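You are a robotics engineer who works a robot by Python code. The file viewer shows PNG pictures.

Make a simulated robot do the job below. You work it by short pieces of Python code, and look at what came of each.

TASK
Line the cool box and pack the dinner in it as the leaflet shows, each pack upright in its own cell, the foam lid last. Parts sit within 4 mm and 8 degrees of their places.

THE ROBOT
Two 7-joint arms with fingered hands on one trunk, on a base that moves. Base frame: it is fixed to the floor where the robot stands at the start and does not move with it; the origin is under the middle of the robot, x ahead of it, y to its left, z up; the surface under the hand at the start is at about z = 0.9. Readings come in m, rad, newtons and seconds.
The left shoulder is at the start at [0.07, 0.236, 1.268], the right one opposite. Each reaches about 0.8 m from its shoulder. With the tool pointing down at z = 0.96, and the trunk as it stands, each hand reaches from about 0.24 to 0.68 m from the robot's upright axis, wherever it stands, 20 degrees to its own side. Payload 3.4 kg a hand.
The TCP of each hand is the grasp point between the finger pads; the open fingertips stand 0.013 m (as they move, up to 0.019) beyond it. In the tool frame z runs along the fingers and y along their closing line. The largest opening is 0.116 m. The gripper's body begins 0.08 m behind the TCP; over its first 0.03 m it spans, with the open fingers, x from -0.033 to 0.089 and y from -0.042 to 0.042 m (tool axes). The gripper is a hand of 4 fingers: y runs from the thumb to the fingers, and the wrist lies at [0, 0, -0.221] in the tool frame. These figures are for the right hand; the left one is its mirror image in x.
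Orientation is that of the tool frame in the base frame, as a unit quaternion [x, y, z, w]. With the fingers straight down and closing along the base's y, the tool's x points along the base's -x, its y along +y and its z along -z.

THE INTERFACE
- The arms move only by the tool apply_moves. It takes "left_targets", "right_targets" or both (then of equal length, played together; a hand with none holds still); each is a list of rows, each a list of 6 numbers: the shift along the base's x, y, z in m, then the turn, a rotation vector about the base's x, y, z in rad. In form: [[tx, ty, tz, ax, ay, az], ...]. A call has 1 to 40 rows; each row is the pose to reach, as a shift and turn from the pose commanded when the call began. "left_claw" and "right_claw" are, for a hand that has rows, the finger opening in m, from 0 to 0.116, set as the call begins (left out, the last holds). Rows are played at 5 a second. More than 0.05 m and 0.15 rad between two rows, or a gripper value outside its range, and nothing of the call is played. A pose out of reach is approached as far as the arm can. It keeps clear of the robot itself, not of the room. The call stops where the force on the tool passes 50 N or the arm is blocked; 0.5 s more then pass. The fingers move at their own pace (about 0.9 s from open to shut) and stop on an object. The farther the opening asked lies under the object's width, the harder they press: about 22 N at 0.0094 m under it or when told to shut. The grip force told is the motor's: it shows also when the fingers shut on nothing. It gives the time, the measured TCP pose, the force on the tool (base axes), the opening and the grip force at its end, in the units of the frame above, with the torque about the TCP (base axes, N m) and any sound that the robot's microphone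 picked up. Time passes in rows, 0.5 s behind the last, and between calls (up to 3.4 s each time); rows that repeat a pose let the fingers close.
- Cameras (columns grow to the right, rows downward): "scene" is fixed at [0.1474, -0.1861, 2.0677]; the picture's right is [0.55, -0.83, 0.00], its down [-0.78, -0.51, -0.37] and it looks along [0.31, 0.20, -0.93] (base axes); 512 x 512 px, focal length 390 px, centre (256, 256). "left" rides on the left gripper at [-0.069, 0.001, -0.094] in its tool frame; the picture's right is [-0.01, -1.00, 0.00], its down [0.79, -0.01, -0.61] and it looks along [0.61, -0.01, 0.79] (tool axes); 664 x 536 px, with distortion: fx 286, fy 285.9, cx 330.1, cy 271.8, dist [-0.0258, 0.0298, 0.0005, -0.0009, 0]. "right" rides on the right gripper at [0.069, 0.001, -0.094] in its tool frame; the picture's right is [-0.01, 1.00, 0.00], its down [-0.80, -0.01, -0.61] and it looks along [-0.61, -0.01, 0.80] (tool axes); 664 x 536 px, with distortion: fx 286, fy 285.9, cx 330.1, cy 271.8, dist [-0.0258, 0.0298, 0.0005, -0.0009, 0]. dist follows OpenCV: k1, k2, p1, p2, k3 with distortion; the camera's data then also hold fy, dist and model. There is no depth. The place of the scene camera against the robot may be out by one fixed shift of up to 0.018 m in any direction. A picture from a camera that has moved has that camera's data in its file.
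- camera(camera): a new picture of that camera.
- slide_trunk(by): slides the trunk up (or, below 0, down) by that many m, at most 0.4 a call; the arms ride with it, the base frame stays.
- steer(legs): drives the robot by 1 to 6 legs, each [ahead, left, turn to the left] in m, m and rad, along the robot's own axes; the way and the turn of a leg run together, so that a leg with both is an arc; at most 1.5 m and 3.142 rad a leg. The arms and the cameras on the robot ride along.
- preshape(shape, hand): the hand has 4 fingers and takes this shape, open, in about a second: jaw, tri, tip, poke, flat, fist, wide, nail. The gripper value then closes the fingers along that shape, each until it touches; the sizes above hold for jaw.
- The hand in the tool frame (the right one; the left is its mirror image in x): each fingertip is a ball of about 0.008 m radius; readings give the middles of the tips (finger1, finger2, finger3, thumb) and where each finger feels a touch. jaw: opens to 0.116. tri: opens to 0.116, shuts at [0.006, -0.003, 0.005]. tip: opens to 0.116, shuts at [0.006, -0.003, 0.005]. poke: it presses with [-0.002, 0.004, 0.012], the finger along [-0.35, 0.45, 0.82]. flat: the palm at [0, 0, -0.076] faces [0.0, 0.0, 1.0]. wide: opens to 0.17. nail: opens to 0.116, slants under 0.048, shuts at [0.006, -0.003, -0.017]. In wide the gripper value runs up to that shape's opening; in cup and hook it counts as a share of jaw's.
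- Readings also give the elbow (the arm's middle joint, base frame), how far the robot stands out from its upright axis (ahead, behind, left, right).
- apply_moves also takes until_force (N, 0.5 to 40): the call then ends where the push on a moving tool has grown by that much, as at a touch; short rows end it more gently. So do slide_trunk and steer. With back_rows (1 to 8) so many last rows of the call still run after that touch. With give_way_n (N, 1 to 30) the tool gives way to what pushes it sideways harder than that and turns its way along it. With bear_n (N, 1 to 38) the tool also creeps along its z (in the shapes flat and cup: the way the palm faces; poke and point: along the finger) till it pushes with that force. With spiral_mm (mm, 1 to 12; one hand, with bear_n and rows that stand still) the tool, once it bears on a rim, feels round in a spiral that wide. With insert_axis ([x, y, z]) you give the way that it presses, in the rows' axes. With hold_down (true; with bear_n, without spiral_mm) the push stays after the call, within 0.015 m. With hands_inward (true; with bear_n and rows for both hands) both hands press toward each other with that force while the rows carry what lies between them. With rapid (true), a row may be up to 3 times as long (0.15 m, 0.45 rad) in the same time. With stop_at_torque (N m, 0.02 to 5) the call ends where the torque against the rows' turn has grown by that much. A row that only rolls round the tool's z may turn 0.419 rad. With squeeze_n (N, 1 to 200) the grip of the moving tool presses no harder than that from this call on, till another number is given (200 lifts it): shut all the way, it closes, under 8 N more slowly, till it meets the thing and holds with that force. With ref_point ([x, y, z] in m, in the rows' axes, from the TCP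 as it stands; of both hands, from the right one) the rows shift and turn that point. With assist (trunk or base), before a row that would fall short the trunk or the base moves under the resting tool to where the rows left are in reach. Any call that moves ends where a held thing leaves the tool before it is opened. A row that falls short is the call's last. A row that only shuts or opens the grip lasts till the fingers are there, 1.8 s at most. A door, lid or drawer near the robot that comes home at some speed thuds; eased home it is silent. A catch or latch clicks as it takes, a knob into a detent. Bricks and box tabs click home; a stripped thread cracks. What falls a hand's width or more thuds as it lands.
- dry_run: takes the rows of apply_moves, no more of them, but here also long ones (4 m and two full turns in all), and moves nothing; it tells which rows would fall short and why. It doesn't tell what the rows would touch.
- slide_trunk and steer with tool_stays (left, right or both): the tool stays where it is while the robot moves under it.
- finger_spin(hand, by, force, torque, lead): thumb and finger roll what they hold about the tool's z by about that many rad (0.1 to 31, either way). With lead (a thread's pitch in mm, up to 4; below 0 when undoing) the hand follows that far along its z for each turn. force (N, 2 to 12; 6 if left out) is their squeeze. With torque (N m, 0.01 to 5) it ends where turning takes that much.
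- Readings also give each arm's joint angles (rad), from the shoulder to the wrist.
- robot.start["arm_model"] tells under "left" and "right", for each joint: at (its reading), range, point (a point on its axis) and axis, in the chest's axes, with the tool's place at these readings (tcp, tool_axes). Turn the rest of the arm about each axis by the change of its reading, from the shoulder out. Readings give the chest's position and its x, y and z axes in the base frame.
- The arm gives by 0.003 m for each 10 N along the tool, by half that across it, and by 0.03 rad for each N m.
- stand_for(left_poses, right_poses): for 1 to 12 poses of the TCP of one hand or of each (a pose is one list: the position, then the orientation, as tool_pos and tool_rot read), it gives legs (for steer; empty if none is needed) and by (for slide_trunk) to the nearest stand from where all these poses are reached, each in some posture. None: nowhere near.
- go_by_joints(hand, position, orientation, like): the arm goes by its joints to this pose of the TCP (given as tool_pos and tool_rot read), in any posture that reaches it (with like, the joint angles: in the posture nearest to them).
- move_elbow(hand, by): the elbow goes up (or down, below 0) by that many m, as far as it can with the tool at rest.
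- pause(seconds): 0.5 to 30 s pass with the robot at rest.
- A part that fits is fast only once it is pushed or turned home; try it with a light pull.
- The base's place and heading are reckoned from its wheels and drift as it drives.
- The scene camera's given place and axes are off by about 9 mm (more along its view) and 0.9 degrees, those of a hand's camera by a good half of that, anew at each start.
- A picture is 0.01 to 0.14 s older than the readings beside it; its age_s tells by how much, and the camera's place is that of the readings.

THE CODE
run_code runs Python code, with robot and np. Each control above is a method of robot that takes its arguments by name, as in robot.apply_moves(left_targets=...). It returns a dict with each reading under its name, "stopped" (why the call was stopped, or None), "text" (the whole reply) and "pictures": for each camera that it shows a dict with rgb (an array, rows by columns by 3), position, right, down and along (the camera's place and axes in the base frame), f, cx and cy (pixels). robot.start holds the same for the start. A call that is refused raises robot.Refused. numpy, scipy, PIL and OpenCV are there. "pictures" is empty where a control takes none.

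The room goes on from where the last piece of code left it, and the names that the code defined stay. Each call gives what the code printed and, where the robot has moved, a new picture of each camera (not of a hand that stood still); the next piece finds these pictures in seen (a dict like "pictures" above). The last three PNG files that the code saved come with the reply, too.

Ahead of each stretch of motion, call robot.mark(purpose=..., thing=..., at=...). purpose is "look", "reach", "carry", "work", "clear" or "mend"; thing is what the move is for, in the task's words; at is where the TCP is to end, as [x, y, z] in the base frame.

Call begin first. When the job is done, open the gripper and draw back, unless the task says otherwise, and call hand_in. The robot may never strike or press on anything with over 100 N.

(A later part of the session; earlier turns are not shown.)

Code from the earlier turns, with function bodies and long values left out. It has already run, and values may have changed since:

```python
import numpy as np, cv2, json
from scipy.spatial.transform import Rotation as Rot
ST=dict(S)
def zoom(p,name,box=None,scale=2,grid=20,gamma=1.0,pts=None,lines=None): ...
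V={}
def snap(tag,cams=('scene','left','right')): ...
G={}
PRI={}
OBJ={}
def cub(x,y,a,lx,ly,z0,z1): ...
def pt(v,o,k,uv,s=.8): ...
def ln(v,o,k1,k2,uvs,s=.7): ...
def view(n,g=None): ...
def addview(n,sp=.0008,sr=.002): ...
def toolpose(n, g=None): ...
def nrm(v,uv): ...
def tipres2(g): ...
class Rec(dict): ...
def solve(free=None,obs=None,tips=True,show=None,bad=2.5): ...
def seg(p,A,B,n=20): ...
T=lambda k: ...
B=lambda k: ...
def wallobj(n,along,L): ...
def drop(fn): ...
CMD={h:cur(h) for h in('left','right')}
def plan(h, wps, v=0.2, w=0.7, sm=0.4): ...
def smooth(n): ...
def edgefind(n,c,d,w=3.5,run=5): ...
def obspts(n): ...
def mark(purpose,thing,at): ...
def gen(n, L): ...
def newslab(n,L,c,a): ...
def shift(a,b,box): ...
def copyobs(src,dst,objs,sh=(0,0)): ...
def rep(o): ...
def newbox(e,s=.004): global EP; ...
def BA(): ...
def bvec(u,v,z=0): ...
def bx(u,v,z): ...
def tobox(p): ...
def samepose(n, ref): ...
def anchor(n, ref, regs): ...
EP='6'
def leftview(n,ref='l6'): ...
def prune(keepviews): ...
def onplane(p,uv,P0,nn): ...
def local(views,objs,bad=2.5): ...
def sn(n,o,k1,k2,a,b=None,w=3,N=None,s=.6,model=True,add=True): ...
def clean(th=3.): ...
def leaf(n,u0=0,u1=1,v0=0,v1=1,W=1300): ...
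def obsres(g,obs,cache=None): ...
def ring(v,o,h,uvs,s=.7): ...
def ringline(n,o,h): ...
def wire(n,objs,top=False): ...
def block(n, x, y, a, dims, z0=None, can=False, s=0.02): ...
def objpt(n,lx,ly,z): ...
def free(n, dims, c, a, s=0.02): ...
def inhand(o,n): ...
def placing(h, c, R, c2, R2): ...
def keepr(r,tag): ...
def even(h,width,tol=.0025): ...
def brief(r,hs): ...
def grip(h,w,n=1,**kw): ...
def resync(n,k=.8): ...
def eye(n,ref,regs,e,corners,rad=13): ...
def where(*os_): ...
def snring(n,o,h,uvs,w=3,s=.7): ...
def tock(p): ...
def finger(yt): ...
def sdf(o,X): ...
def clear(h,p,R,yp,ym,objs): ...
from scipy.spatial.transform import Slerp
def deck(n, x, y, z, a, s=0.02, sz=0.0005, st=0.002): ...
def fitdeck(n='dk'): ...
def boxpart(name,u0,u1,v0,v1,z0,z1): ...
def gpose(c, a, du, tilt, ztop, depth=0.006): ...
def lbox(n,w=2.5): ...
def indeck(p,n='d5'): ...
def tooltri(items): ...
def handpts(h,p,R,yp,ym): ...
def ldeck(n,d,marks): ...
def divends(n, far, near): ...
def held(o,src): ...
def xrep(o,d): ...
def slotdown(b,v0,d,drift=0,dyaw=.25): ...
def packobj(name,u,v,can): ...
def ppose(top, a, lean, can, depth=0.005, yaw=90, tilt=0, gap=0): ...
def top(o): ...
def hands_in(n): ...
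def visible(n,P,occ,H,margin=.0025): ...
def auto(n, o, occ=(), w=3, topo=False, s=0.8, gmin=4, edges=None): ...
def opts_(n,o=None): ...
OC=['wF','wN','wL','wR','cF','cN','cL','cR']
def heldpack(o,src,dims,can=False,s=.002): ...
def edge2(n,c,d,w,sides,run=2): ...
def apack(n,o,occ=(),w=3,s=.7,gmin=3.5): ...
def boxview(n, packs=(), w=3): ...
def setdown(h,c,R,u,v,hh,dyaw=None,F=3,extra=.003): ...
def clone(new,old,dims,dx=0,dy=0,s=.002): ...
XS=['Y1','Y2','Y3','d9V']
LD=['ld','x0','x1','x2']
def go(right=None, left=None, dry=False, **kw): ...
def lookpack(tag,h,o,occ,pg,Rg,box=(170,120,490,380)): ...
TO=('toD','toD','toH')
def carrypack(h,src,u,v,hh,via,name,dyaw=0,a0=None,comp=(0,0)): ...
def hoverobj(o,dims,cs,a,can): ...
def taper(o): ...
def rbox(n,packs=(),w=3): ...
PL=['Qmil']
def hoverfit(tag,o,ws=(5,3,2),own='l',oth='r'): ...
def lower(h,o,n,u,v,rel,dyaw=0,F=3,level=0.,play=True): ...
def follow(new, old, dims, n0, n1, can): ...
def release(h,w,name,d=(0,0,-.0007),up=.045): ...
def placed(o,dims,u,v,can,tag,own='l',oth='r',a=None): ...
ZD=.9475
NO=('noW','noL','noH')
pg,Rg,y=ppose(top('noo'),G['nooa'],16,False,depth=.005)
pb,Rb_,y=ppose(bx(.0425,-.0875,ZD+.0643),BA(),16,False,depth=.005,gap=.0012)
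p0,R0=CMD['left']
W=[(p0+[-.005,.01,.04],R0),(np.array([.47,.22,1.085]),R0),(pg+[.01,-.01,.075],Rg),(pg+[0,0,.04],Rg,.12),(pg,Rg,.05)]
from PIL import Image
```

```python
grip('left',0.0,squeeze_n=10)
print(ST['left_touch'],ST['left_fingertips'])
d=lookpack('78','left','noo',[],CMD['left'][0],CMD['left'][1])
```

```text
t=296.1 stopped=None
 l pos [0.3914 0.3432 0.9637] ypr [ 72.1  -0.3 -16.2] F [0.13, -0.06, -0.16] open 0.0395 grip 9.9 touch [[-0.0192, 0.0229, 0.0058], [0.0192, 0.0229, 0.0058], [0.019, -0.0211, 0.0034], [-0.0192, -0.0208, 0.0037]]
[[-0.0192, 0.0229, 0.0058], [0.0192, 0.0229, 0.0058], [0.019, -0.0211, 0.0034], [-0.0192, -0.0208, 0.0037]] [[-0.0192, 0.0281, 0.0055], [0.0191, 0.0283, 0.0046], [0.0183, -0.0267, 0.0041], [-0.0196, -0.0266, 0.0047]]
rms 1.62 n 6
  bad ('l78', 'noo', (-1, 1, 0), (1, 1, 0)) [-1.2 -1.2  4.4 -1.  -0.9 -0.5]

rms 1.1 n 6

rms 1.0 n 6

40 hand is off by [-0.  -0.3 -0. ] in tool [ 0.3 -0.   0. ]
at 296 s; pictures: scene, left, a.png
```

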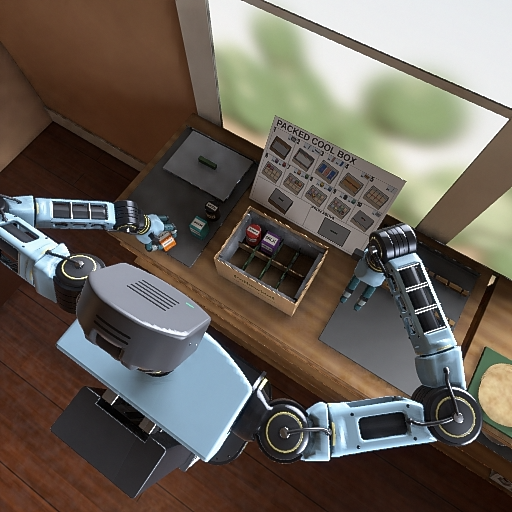

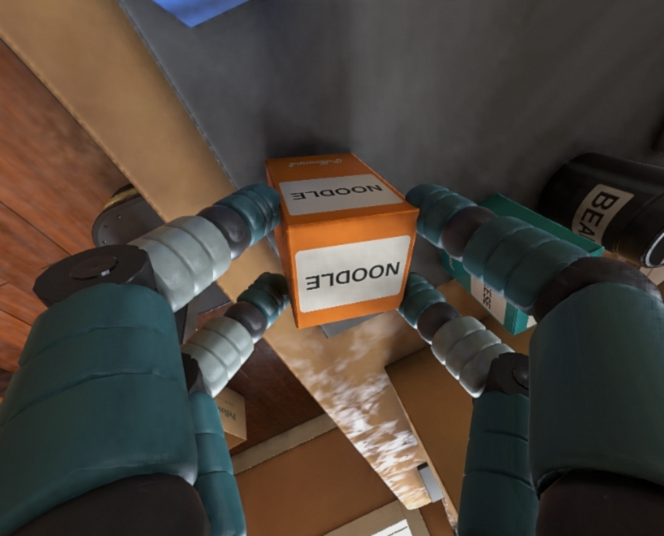

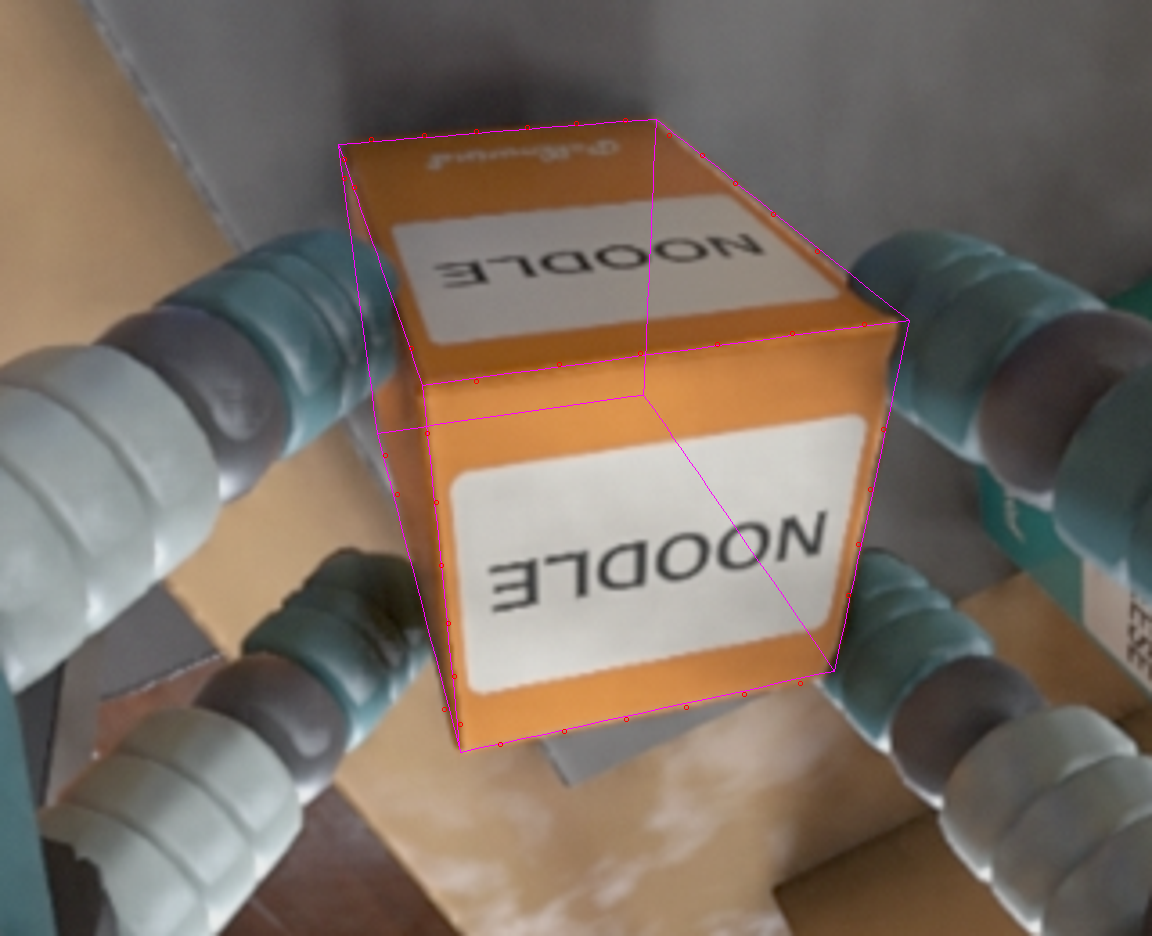

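```python
resync('l78',.8)
def via(p0,R0,ph,Rh):
    sl=Slerp([0,1],Rot.concatenate([R0,Rh]))
    return [(p0+[.002,0,.03],R0,.08),(p0+[.025,-.005,.105],sl(.15),.18),((0.48,0.205,1.118),sl(.55),.22),((ph[0]-.003,ph[1]+.02,1.118),Rh,.22)]
c0=OBJ['noo'](G)((0,0,.5));ph,Rh=placing('left',c0,Rot.from_euler('z',G['nooa']),bx(.0425,-.0875,.988+G['noH']/2),Rot.from_euler('z',BA()))
print(ph,Rh.as_euler('ZYX',degrees=True))
print(clear('left',ph-[0,0,.0405],Rh,.031,.031,OC+LD+PL))
print(go(left=via(*CMD['left'],ph,Rh)+[(ph+[0,0,.04],Rh,.12),(ph,Rh,.07)],dry=True))
```

```text
resync left [-0.  -0.3 -0. ] [ 0.19 -0.2  -0.03]
[ 0.5525 -0.0675  1.0437] [ -87.235     0.1449 -163.9213]
{'wF': -0.6, 'wN': 56.9, 'wL': 129.3, 'wR': 2.1, 'cF': 10.6, 'cN': 69.0, 'cL': 137.3, 'cR': 14.8, 'ld': 5.1, 'x0': 4.7, 'x1': 59.6, 'x2': 109.8, 'Qmil': 68.5, 'Qtom': 99.3}
21 ['every row is in reach']
True
at 296 s; pictures: scene
```

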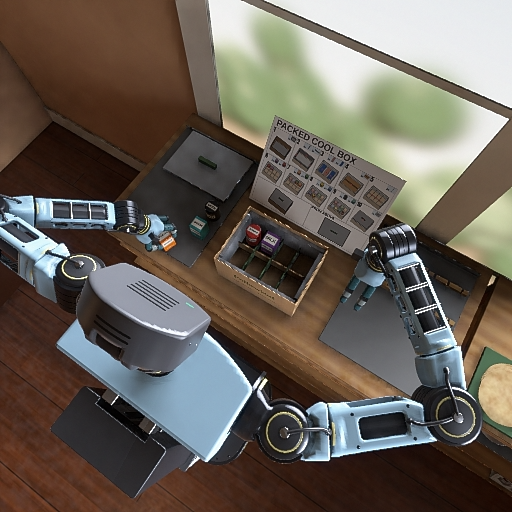

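```python
cs=carrypack('left','noo',.042,-.0872,G['noH'],via,'noodle')
snap('79');addview('l79',.0013);addview('r79',.0013)
follow('Hn','noo',('noW','noL','noH'),'l78','l79',False) if False else hoverobj('Hn',('noW','noL','noH'),cs,BA(),False)
c,R=hoverfit('79','Hn')
zoom(V['l79'],'a.png',(130,60,530,420),scale=3,grid=0,gamma=.7,lines=wire('l79',['Hn','box'+EP]+XS,top=False),pts=opts_('l79'))
zoom(V['r79'],'b.png',(200,190,460,420),scale=4.5,grid=0,gamma=.8,lines=wire('r79',['Hn','box'+EP]),pts=opts_('r79'))
```

```text
t=301.4 stopped=None
 l pos [ 0.551  -0.069   1.0433] ypr [ 92.5  -0.1 -16.2] F [-0.4, -0.1, -0.3] open 0.0391 grip 10.3 touch [[-0.0189, 0.0217, 0.0048], [0.0184, 0.0226, 0.0062], [0.0194, -0.0211, 0.0031], [-0.0193, -0.0206, 0.0037]]
  l meas-cmd mm [-1.  -1.8 -0.4] deg [-0.08 -0.11 -0.3 ]
rms 0.95 n 18
Hnx=0.5542(0.2) Hny=-0.0663(0.2) Hnz=1.0205(0.3) Hna=0.0511(4.1) Hnp=-0.0468(3.8) Hnr=0.0039(3.0)
rms 1.0 n 18
Hnx=0.5545(0.2) Hny=-0.0663(0.2) Hnz=1.0208(0.3) Hna=0.0406(4.0) Hnp=-0.0581(3.3) Hnr=0.0071(3.0)
rms 0.88 n 18
Hnx=0.5546(0.2) Hny=-0.0663(0.2) Hnz=1.0208(0.3) Hna=0.0353(3.8) Hnp=-0.0601(3.3) Hnr=0.0072(2.9)
tool [ 0.5524 -0.0668  1.0439] cmd [ 0.552  -0.0672  1.0437] in hand [-0.4  4.3 22.8] obj in box [  43.3  -86.6 1020.8] ypr [-0.76 -3.44  0.41]
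bottom [ 45.3 -86.4 988.6] top [  41.4  -86.8 1053. ]
at 301 s; pictures: scene, left, a.png, b.png
```

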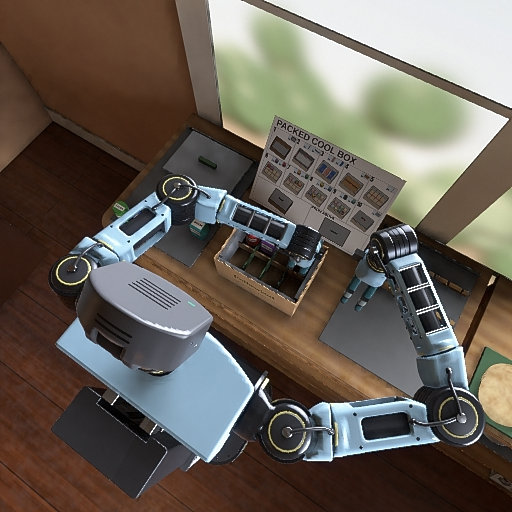

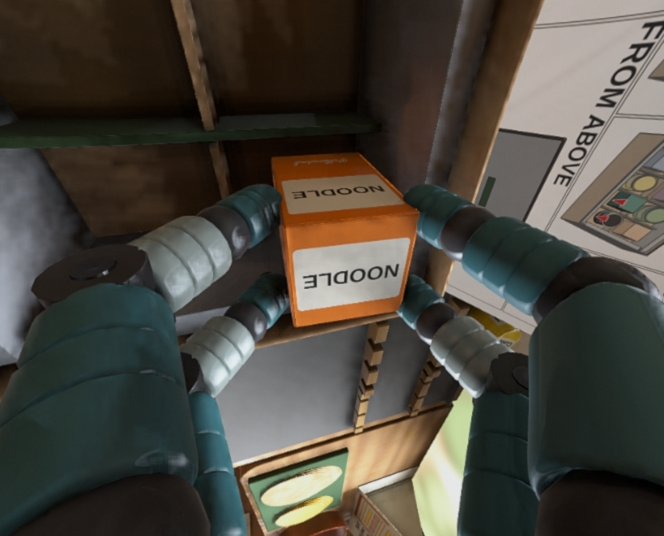

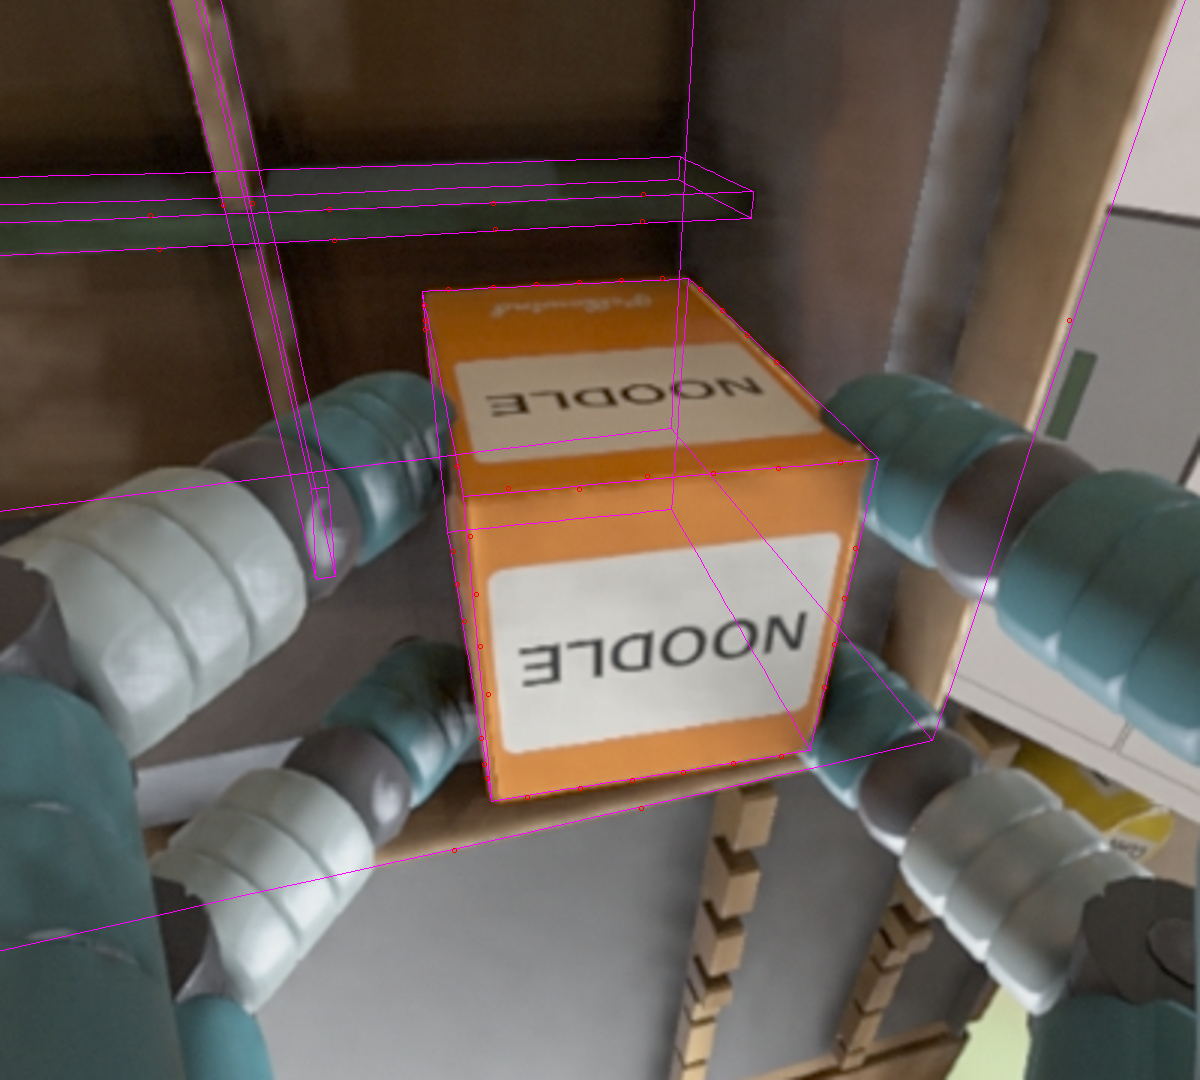

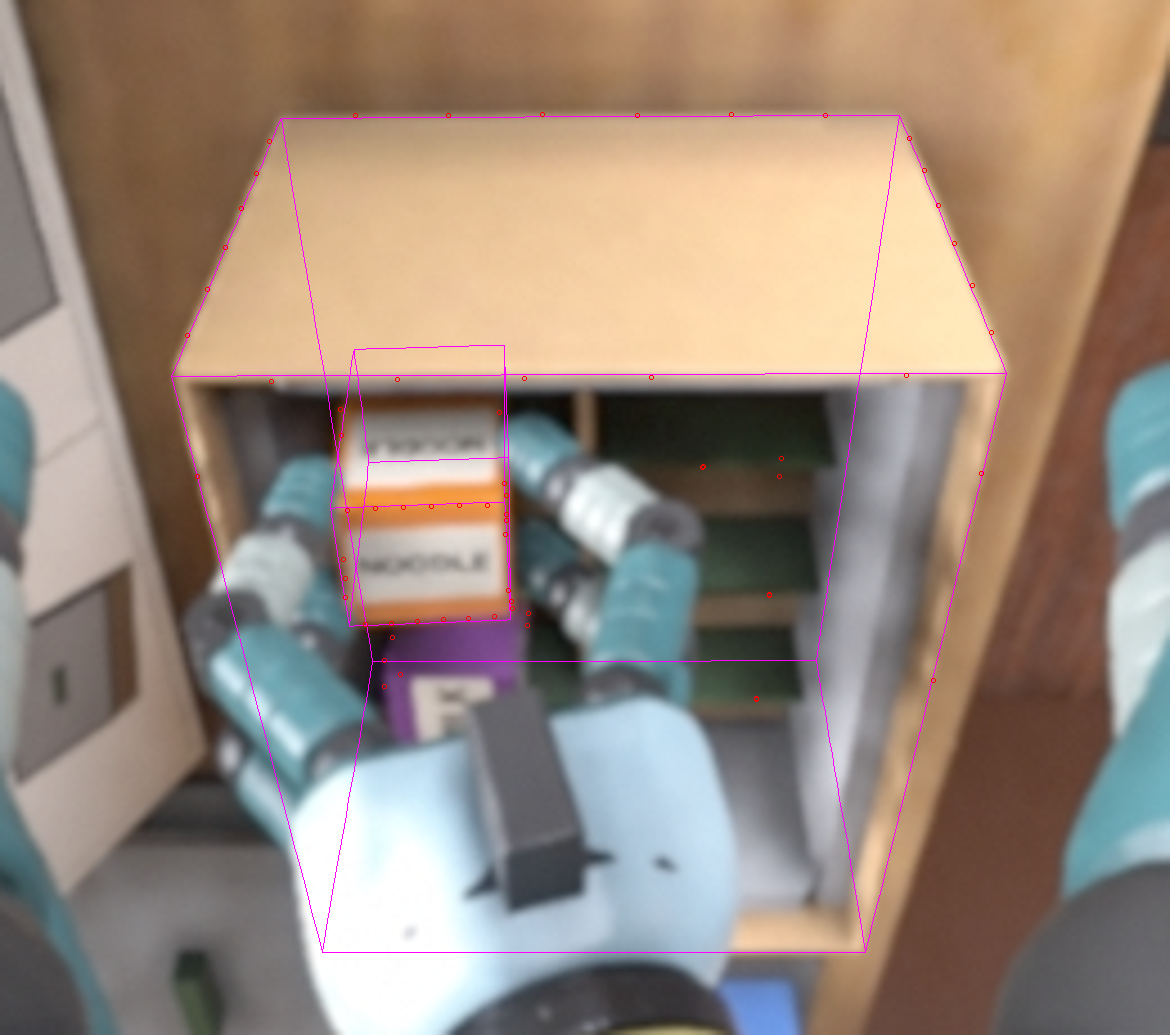

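```python
for lv in(0,.5,.8,1):
    print(lv,end=' ');lower('left','Hn','l79',.043,-.0872,.046,dyaw=.01,level=lv,play=False)
```

```text
0 released room {'wF': 1.6, 'wR': 1.4, 'ld': 2.9, 'x0': 4.7}
0.5 released room {'wF': -1.0, 'wR': 1.7, 'cF': 9.8, 'ld': 4.5, 'x0': 5.2}
0.8 released room {'wF': -2.5, 'wR': 2.1, 'cF': 8.1, 'ld': 5.4, 'x0': 5.4}
1 released room {'wF': -3.5, 'wR': 2.3, 'cF': 6.9, 'ld': 6.0, 'x0': 5.6}
at 301 s; pictures: none, as the robot has not moved
```

```python
mark('carry','noodle',CMD['left'][0]-[0,0,.041])
lower('left','Hn','l79',.0428,-.0872,.046,dyaw=.01,level=.5)
snap('80');addview('l80',.0013);addview('r80',.0013)
follow('Sn','Hn',('noW','noL','noH'),'l79','l80',False)
c,R=hoverfit('80','Sn',ws=(3,2,2))
zoom(V['l80'],'a.png',(130,60,530,420),scale=3,grid=0,gamma=.7,lines=wire('l80',['Sn','box'+EP]+XS,top=False),pts=opts_('l80'))
zoom(V['r80'],'b.png',(200,190,460,420),scale=4.5,grid=0,gamma=.8,lines=wire('r80',['Sn','box'+EP]),pts=opts_('r80'))
```

```text
released room {'wF': -0.8, 'wR': 1.7, 'cF': 10.0, 'ld': 4.3, 'x0': 5.2}
t=304.4 stopped=stopped in row 11 (left hand): the force on the tool changed by as much as was asked; the commanded pose now lies on the row's line, as far along as the tool got
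 l pos [ 0.5498 -0.0676  1.0026] ypr [ 93.   -0.  -14.2] F [-0.2, -0.1, 0.2] open 0.0395 grip 9.9 touch [[-0.0191, 0.0221, 0.0048], [0.0195, 0.0217, 0.0048], [0.0192, -0.0203, 0.0034], [-0.0187, -0.021, 0.0025]]
  l meas-cmd mm [-1.4  0.3 -0.1] deg [ 0.06  0.14 -0.31]
went down 40.7 expected 41.0
rms 1.14 n 18
  bad ('r80', 'Sn', (-1, -1, 1), (-1, 1, 1)) [ 0.9 -3.9]
Snx=0.5525(0.2) Sny=-0.0662(0.3) Snz=0.9791(0.3) Sna=0.0475(4.4) Snp=-0.0262(4.1) Snr=-0.0089(4.4)
rms 0.68 n 18
Snx=0.5525(0.2) Sny=-0.0661(0.2) Snz=0.9793(0.2) Sna=0.0466(4.4) Snp=-0.0253(4.4) Snr=-0.0095(4.4)
rms 0.74 n 18
Snx=0.5525(0.2) Sny=-0.0662(0.2) Snz=0.9794(0.2) Sna=0.0459(4.4) Snp=-0.0258(4.3) Snr=-0.0104(4.4)
tool [ 0.551  -0.0663  1.0023] cmd [ 0.5512 -0.0679  1.0027] in hand [-0.1  4.1 22.6] obj in box [ 41.3 -86.4 979.4] ypr [-0.16 -1.48 -0.6 ]
bottom [ 42.1 -86.7 947.2] top [  40.5  -86.  1011.6]
at 304 s; pictures: scene, left, a.png, b.png
```

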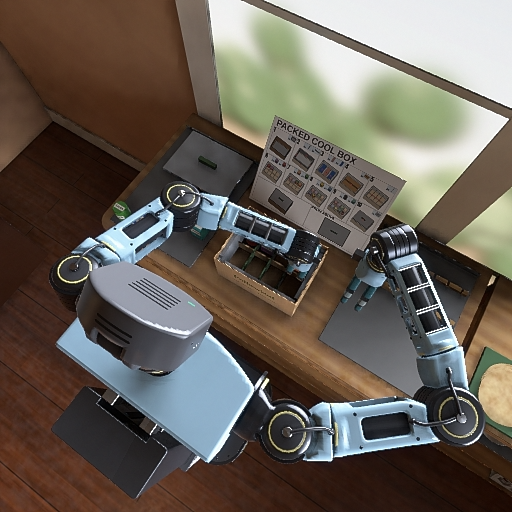

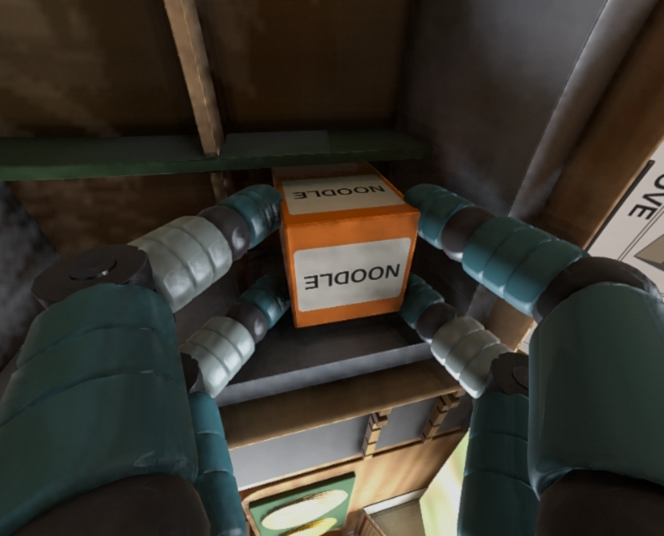

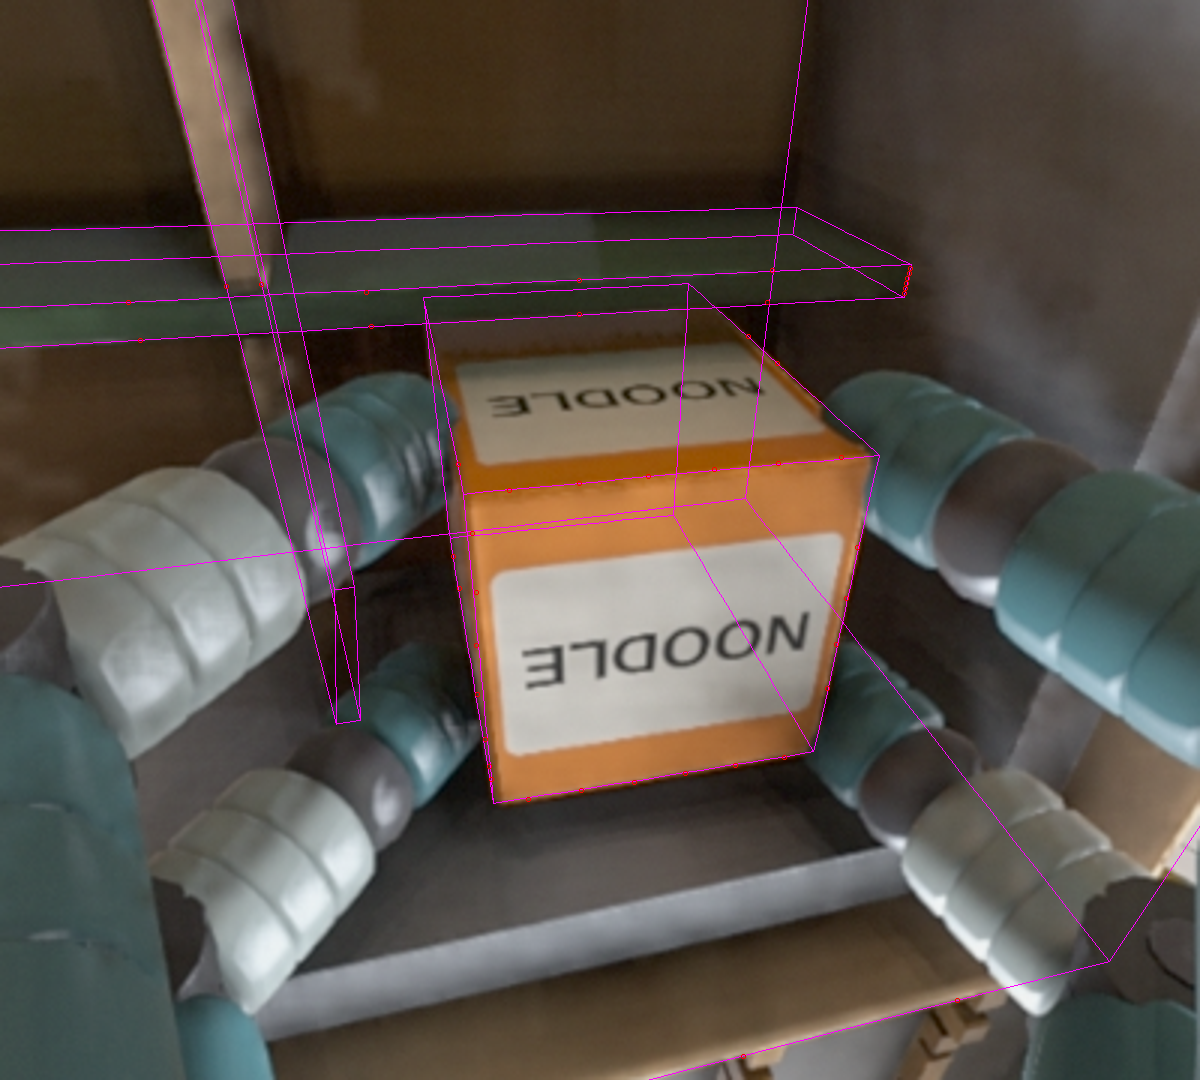

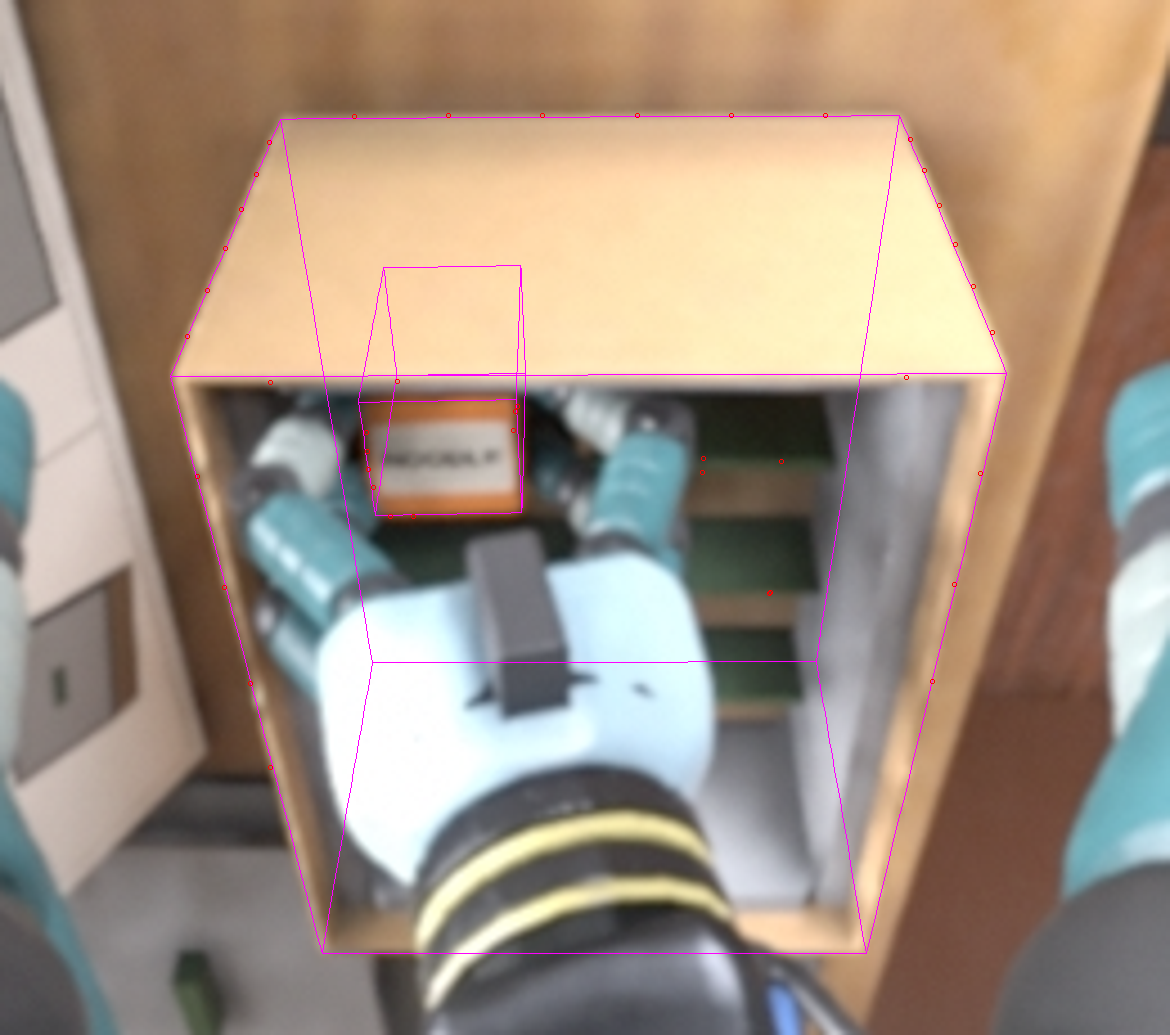

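```python
release('left',.047,'noodle',d=(.0004,0,-.0004),up=.05)
snap('81');addview('l81',.0013);addview('r81',.0013)
placed('Qnoo',('noW','noL','noH'),.0425,-.087,False,'81')
zoom(V['l81'],'a.png',(130,60,530,420),scale=3,grid=0,gamma=.7,lines=wire('l81',['Qnoo','box'+EP]+XS,top=False),pts=opts_('l81'))
zoom(V['r81'],'b.png',(200,190,460,420),scale=4.5,grid=0,gamma=.8,lines=wire('r81',['Qnoo','box'+EP]),pts=opts_('r81'))
```

```text
t=305.5 stopped=None
 l pos [ 0.5511 -0.0684  1.0026] ypr [ 92.8   0.1 -14.4] F [-0.05, 0.16, -0.2] open 0.0456 grip 0.1 touch None
  l meas-cmd mm [-0.5 -0.5  0.3] deg [-0.07 -0.03 -0.49]
[[-0.0192, 0.0312, 0.0043], [0.0195, 0.0301, 0.0036], [0.0186, -0.0299, 0.0035], [-0.0185, -0.0303, 0.0045]]
t=307.2 stopped=None
 l pos [ 0.5511 -0.0688  1.0544] ypr [ 93.    0.1 -14.4] F [-1.0, -0.6, 0.0] open 0.0464 grip 0.0 touch None
  l meas-cmd mm [-0.5 -0.9  2.1] deg [-0.09 -0.03 -0.33]
rms 1.65 n 16
  bad ('l81', 'Qnoo', (-1, 1, 0), (-1, 1, 1)) [ 1.4  2.2  2.9 -4.1 -4.3]
  bad ('l81', 'Qnoo', (-1, 1, 1), (1, 1, 1)) [-2.3 -2.5 -2.6 -2.8 -3.   1.2]
Qnoox=0.5536(0.2) Qnooy=-0.0670(0.3) Qnooa=0.0453(5.5) Qnooz=0.9480(0.3)
rms 1.11 n 16
Qnoox=0.5535(0.2) Qnooy=-0.0675(0.3) Qnooa=0.0586(4.8) Qnooz=0.9479(0.3)
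rms 0.75 n 16
Qnoox=0.5535(0.2) Qnooy=-0.0672(0.3) Qnooa=0.0572(4.8) Qnooz=0.9479(0.3)
Qnoo [ 42.2 -87.4] yaw 0.49
at 307 s; pictures: scene, left, a.png, b.png
```

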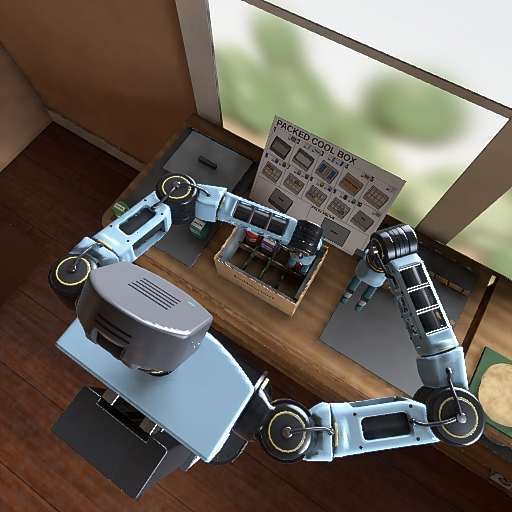

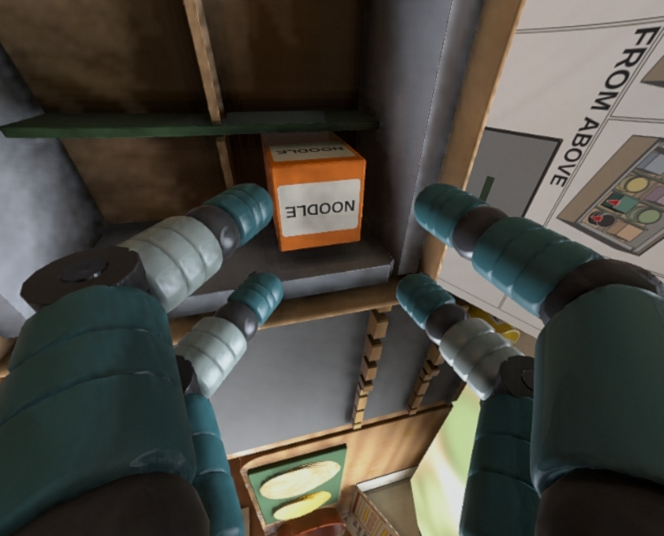

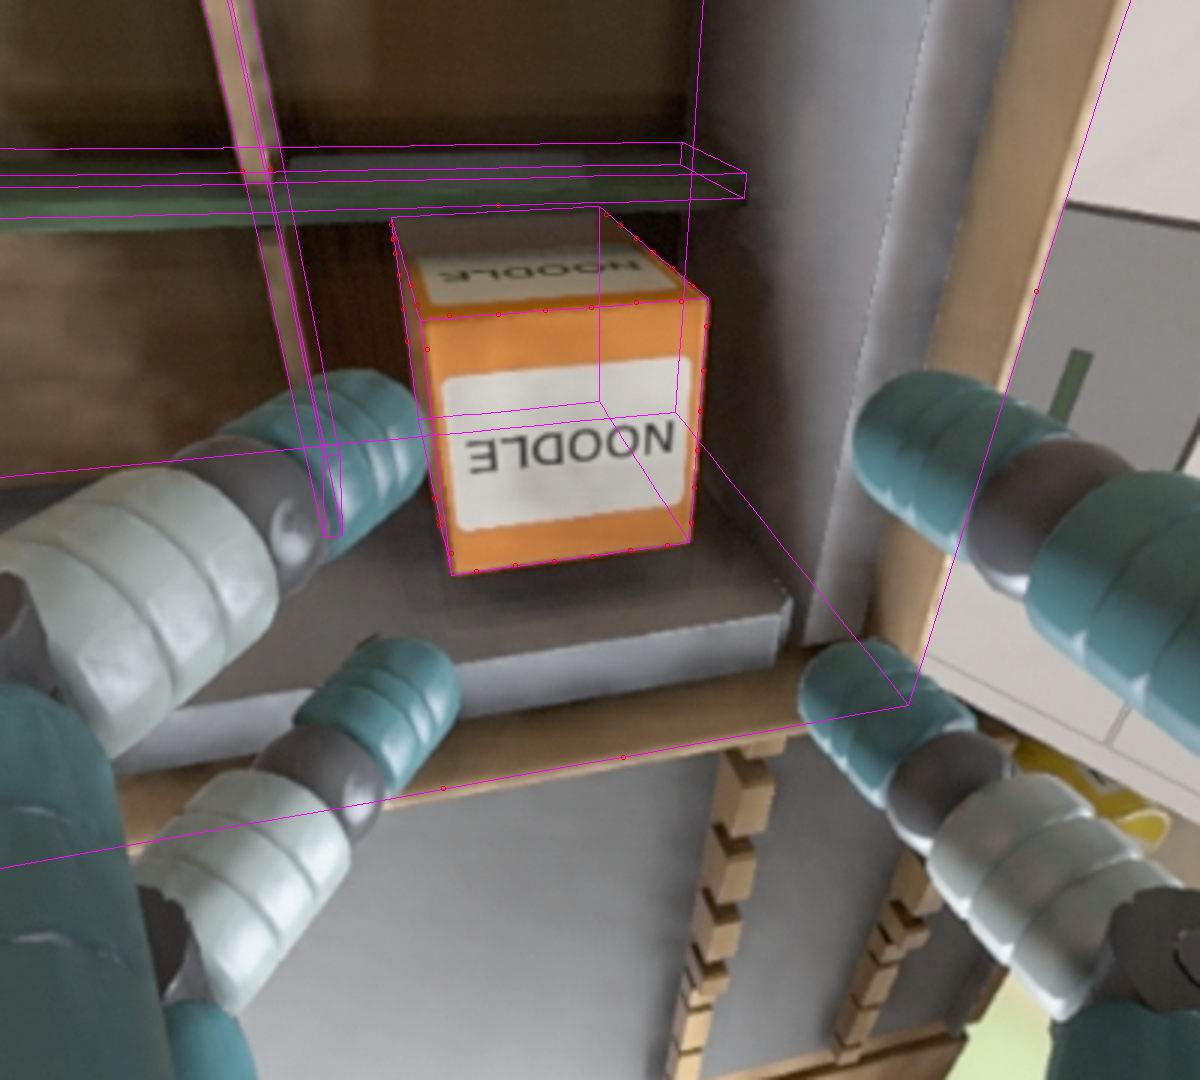

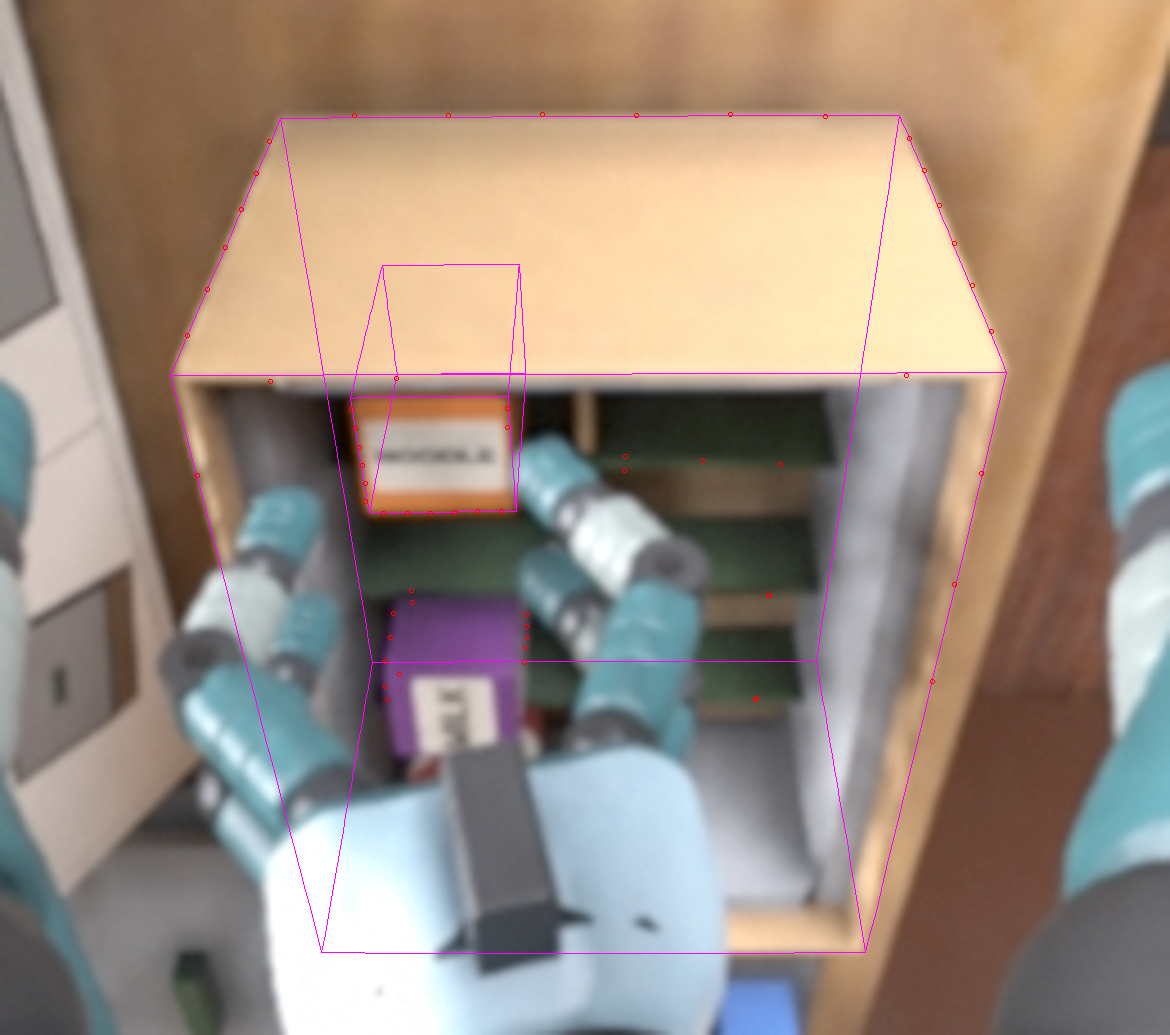

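```python
resync('l81',.6)
aS=0.0
pg,Rg,y=ppose(top('sal'),aS,13,True,depth=.005)
print(pg,Rg.as_euler('ZYX',degrees=True),y)
p0,R0=CMD['left']
mark('reach','salsa',pg)
W=[(p0+[-.005,.01,.03],R0,.12),((0.50,0.16,1.092),R0,.25),((0.41,0.47,1.06),Rg,.25),(pg+[0,0,.05],Rg,.15),(pg+[0,0,.035],Rg,.08)]
go(left=W,lc=.046,squeeze_n=200)
pre=pg+[0,0,.035]
d=lookpack('82','left','sal',[],pre,Rg,box=(170,90,490,350))
```

```text
resync left [ 0.7 -0.3  2. ] [-0.05 -0.03 -0.09]
[0.3916 0.5215 0.9669] [ -90.    0. -167.] 0.024939189819379412
t=312.1 stopped=None
 l pos [0.3913 0.5221 1.0008] ypr [ 89.9   0.1 -13.2] F [-0.5, 0.1, 0.3] open 0.0461 grip 0.1 touch None
  l meas-cmd mm [-0.3  0.6 -1.1] deg [-0.07 -0.24 -0.09]
rms 1.92 n 6
  bad ('l82', 'sal', 'ring', 0) [ 0.7  1.1  1.1  1.7 -1.1 -0.8]

rms 1.24 n 6

rms 0.88 n 6

35 hand is off by [-0.8  0.5  0.9] in tool [-0.5  0.6 -1. ]
at 312 s; pictures: scene, left, a.png
```

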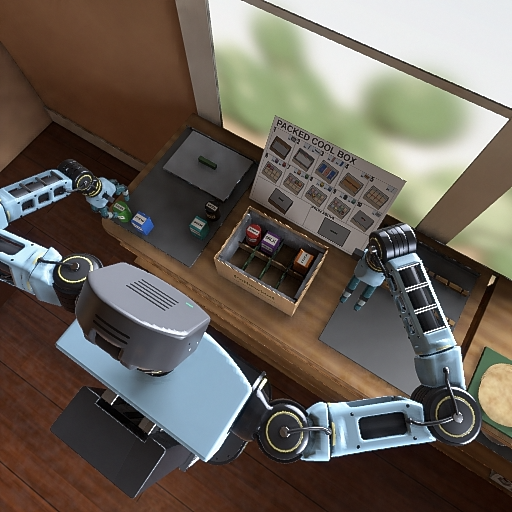

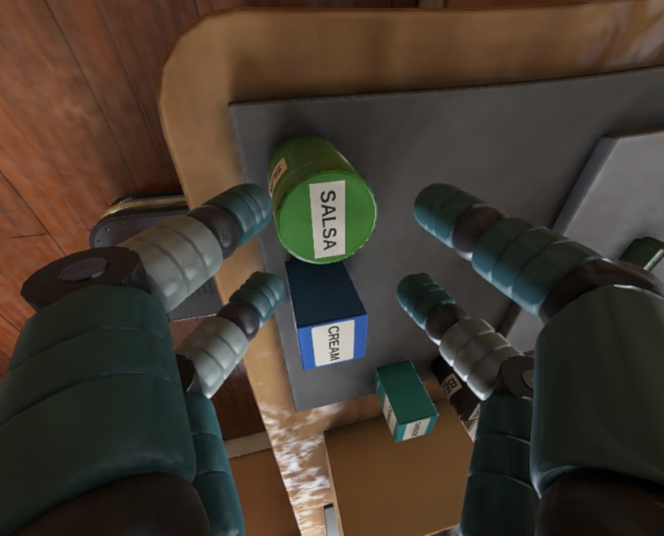

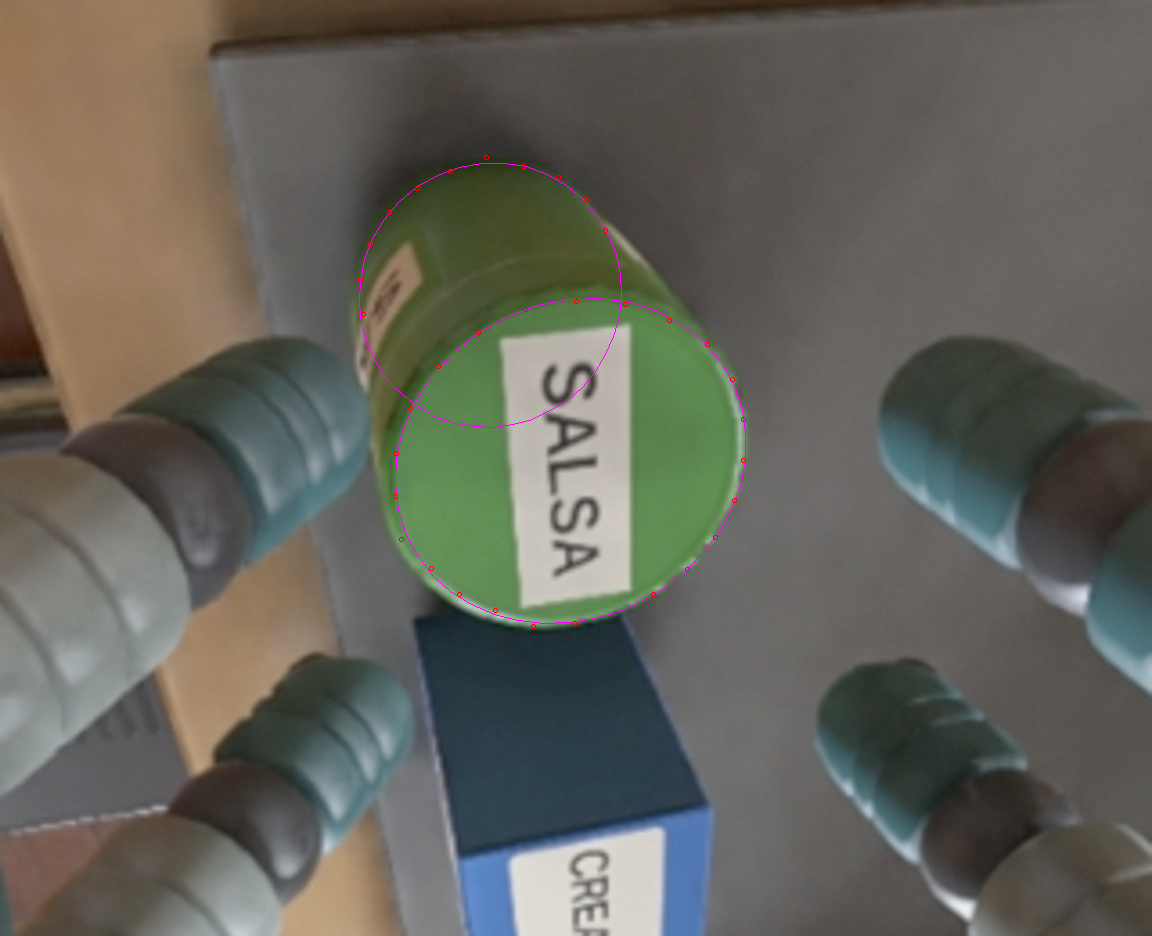

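```python
resync('l82',.8)
go(left=[(pg,Rg,.06)],sm=.3)
d=lookpack('83','left','sal',[],pg,Rg)
```

```text
resync left [-0.8  0.5  0.9] [-0.06  0.18  0.13]
t=313.4 stopped=None
 l pos [0.3928 0.521  0.9654] ypr [ 89.9   0.1 -13.2] F [0.1, 0.7, -0.3] open 0.0461 grip 0.1 touch None
  l meas-cmd mm [ 1.2 -0.5 -1.5] deg [-0.07 -0.24 -0.09]
rms 2.65 n 6
  bad ('l83', 'sal', 'ring', 1) [-1.  -0.7 -0.4 -0.2  1.   0.2]

rms 1.97 n 6

rms 1.26 n 6

30 hand is off by [ 2.3 -1.1 -1.3] in tool [ 1.1 -1.9  1.7]
at 313 s; pictures: scene, left, a.png
```

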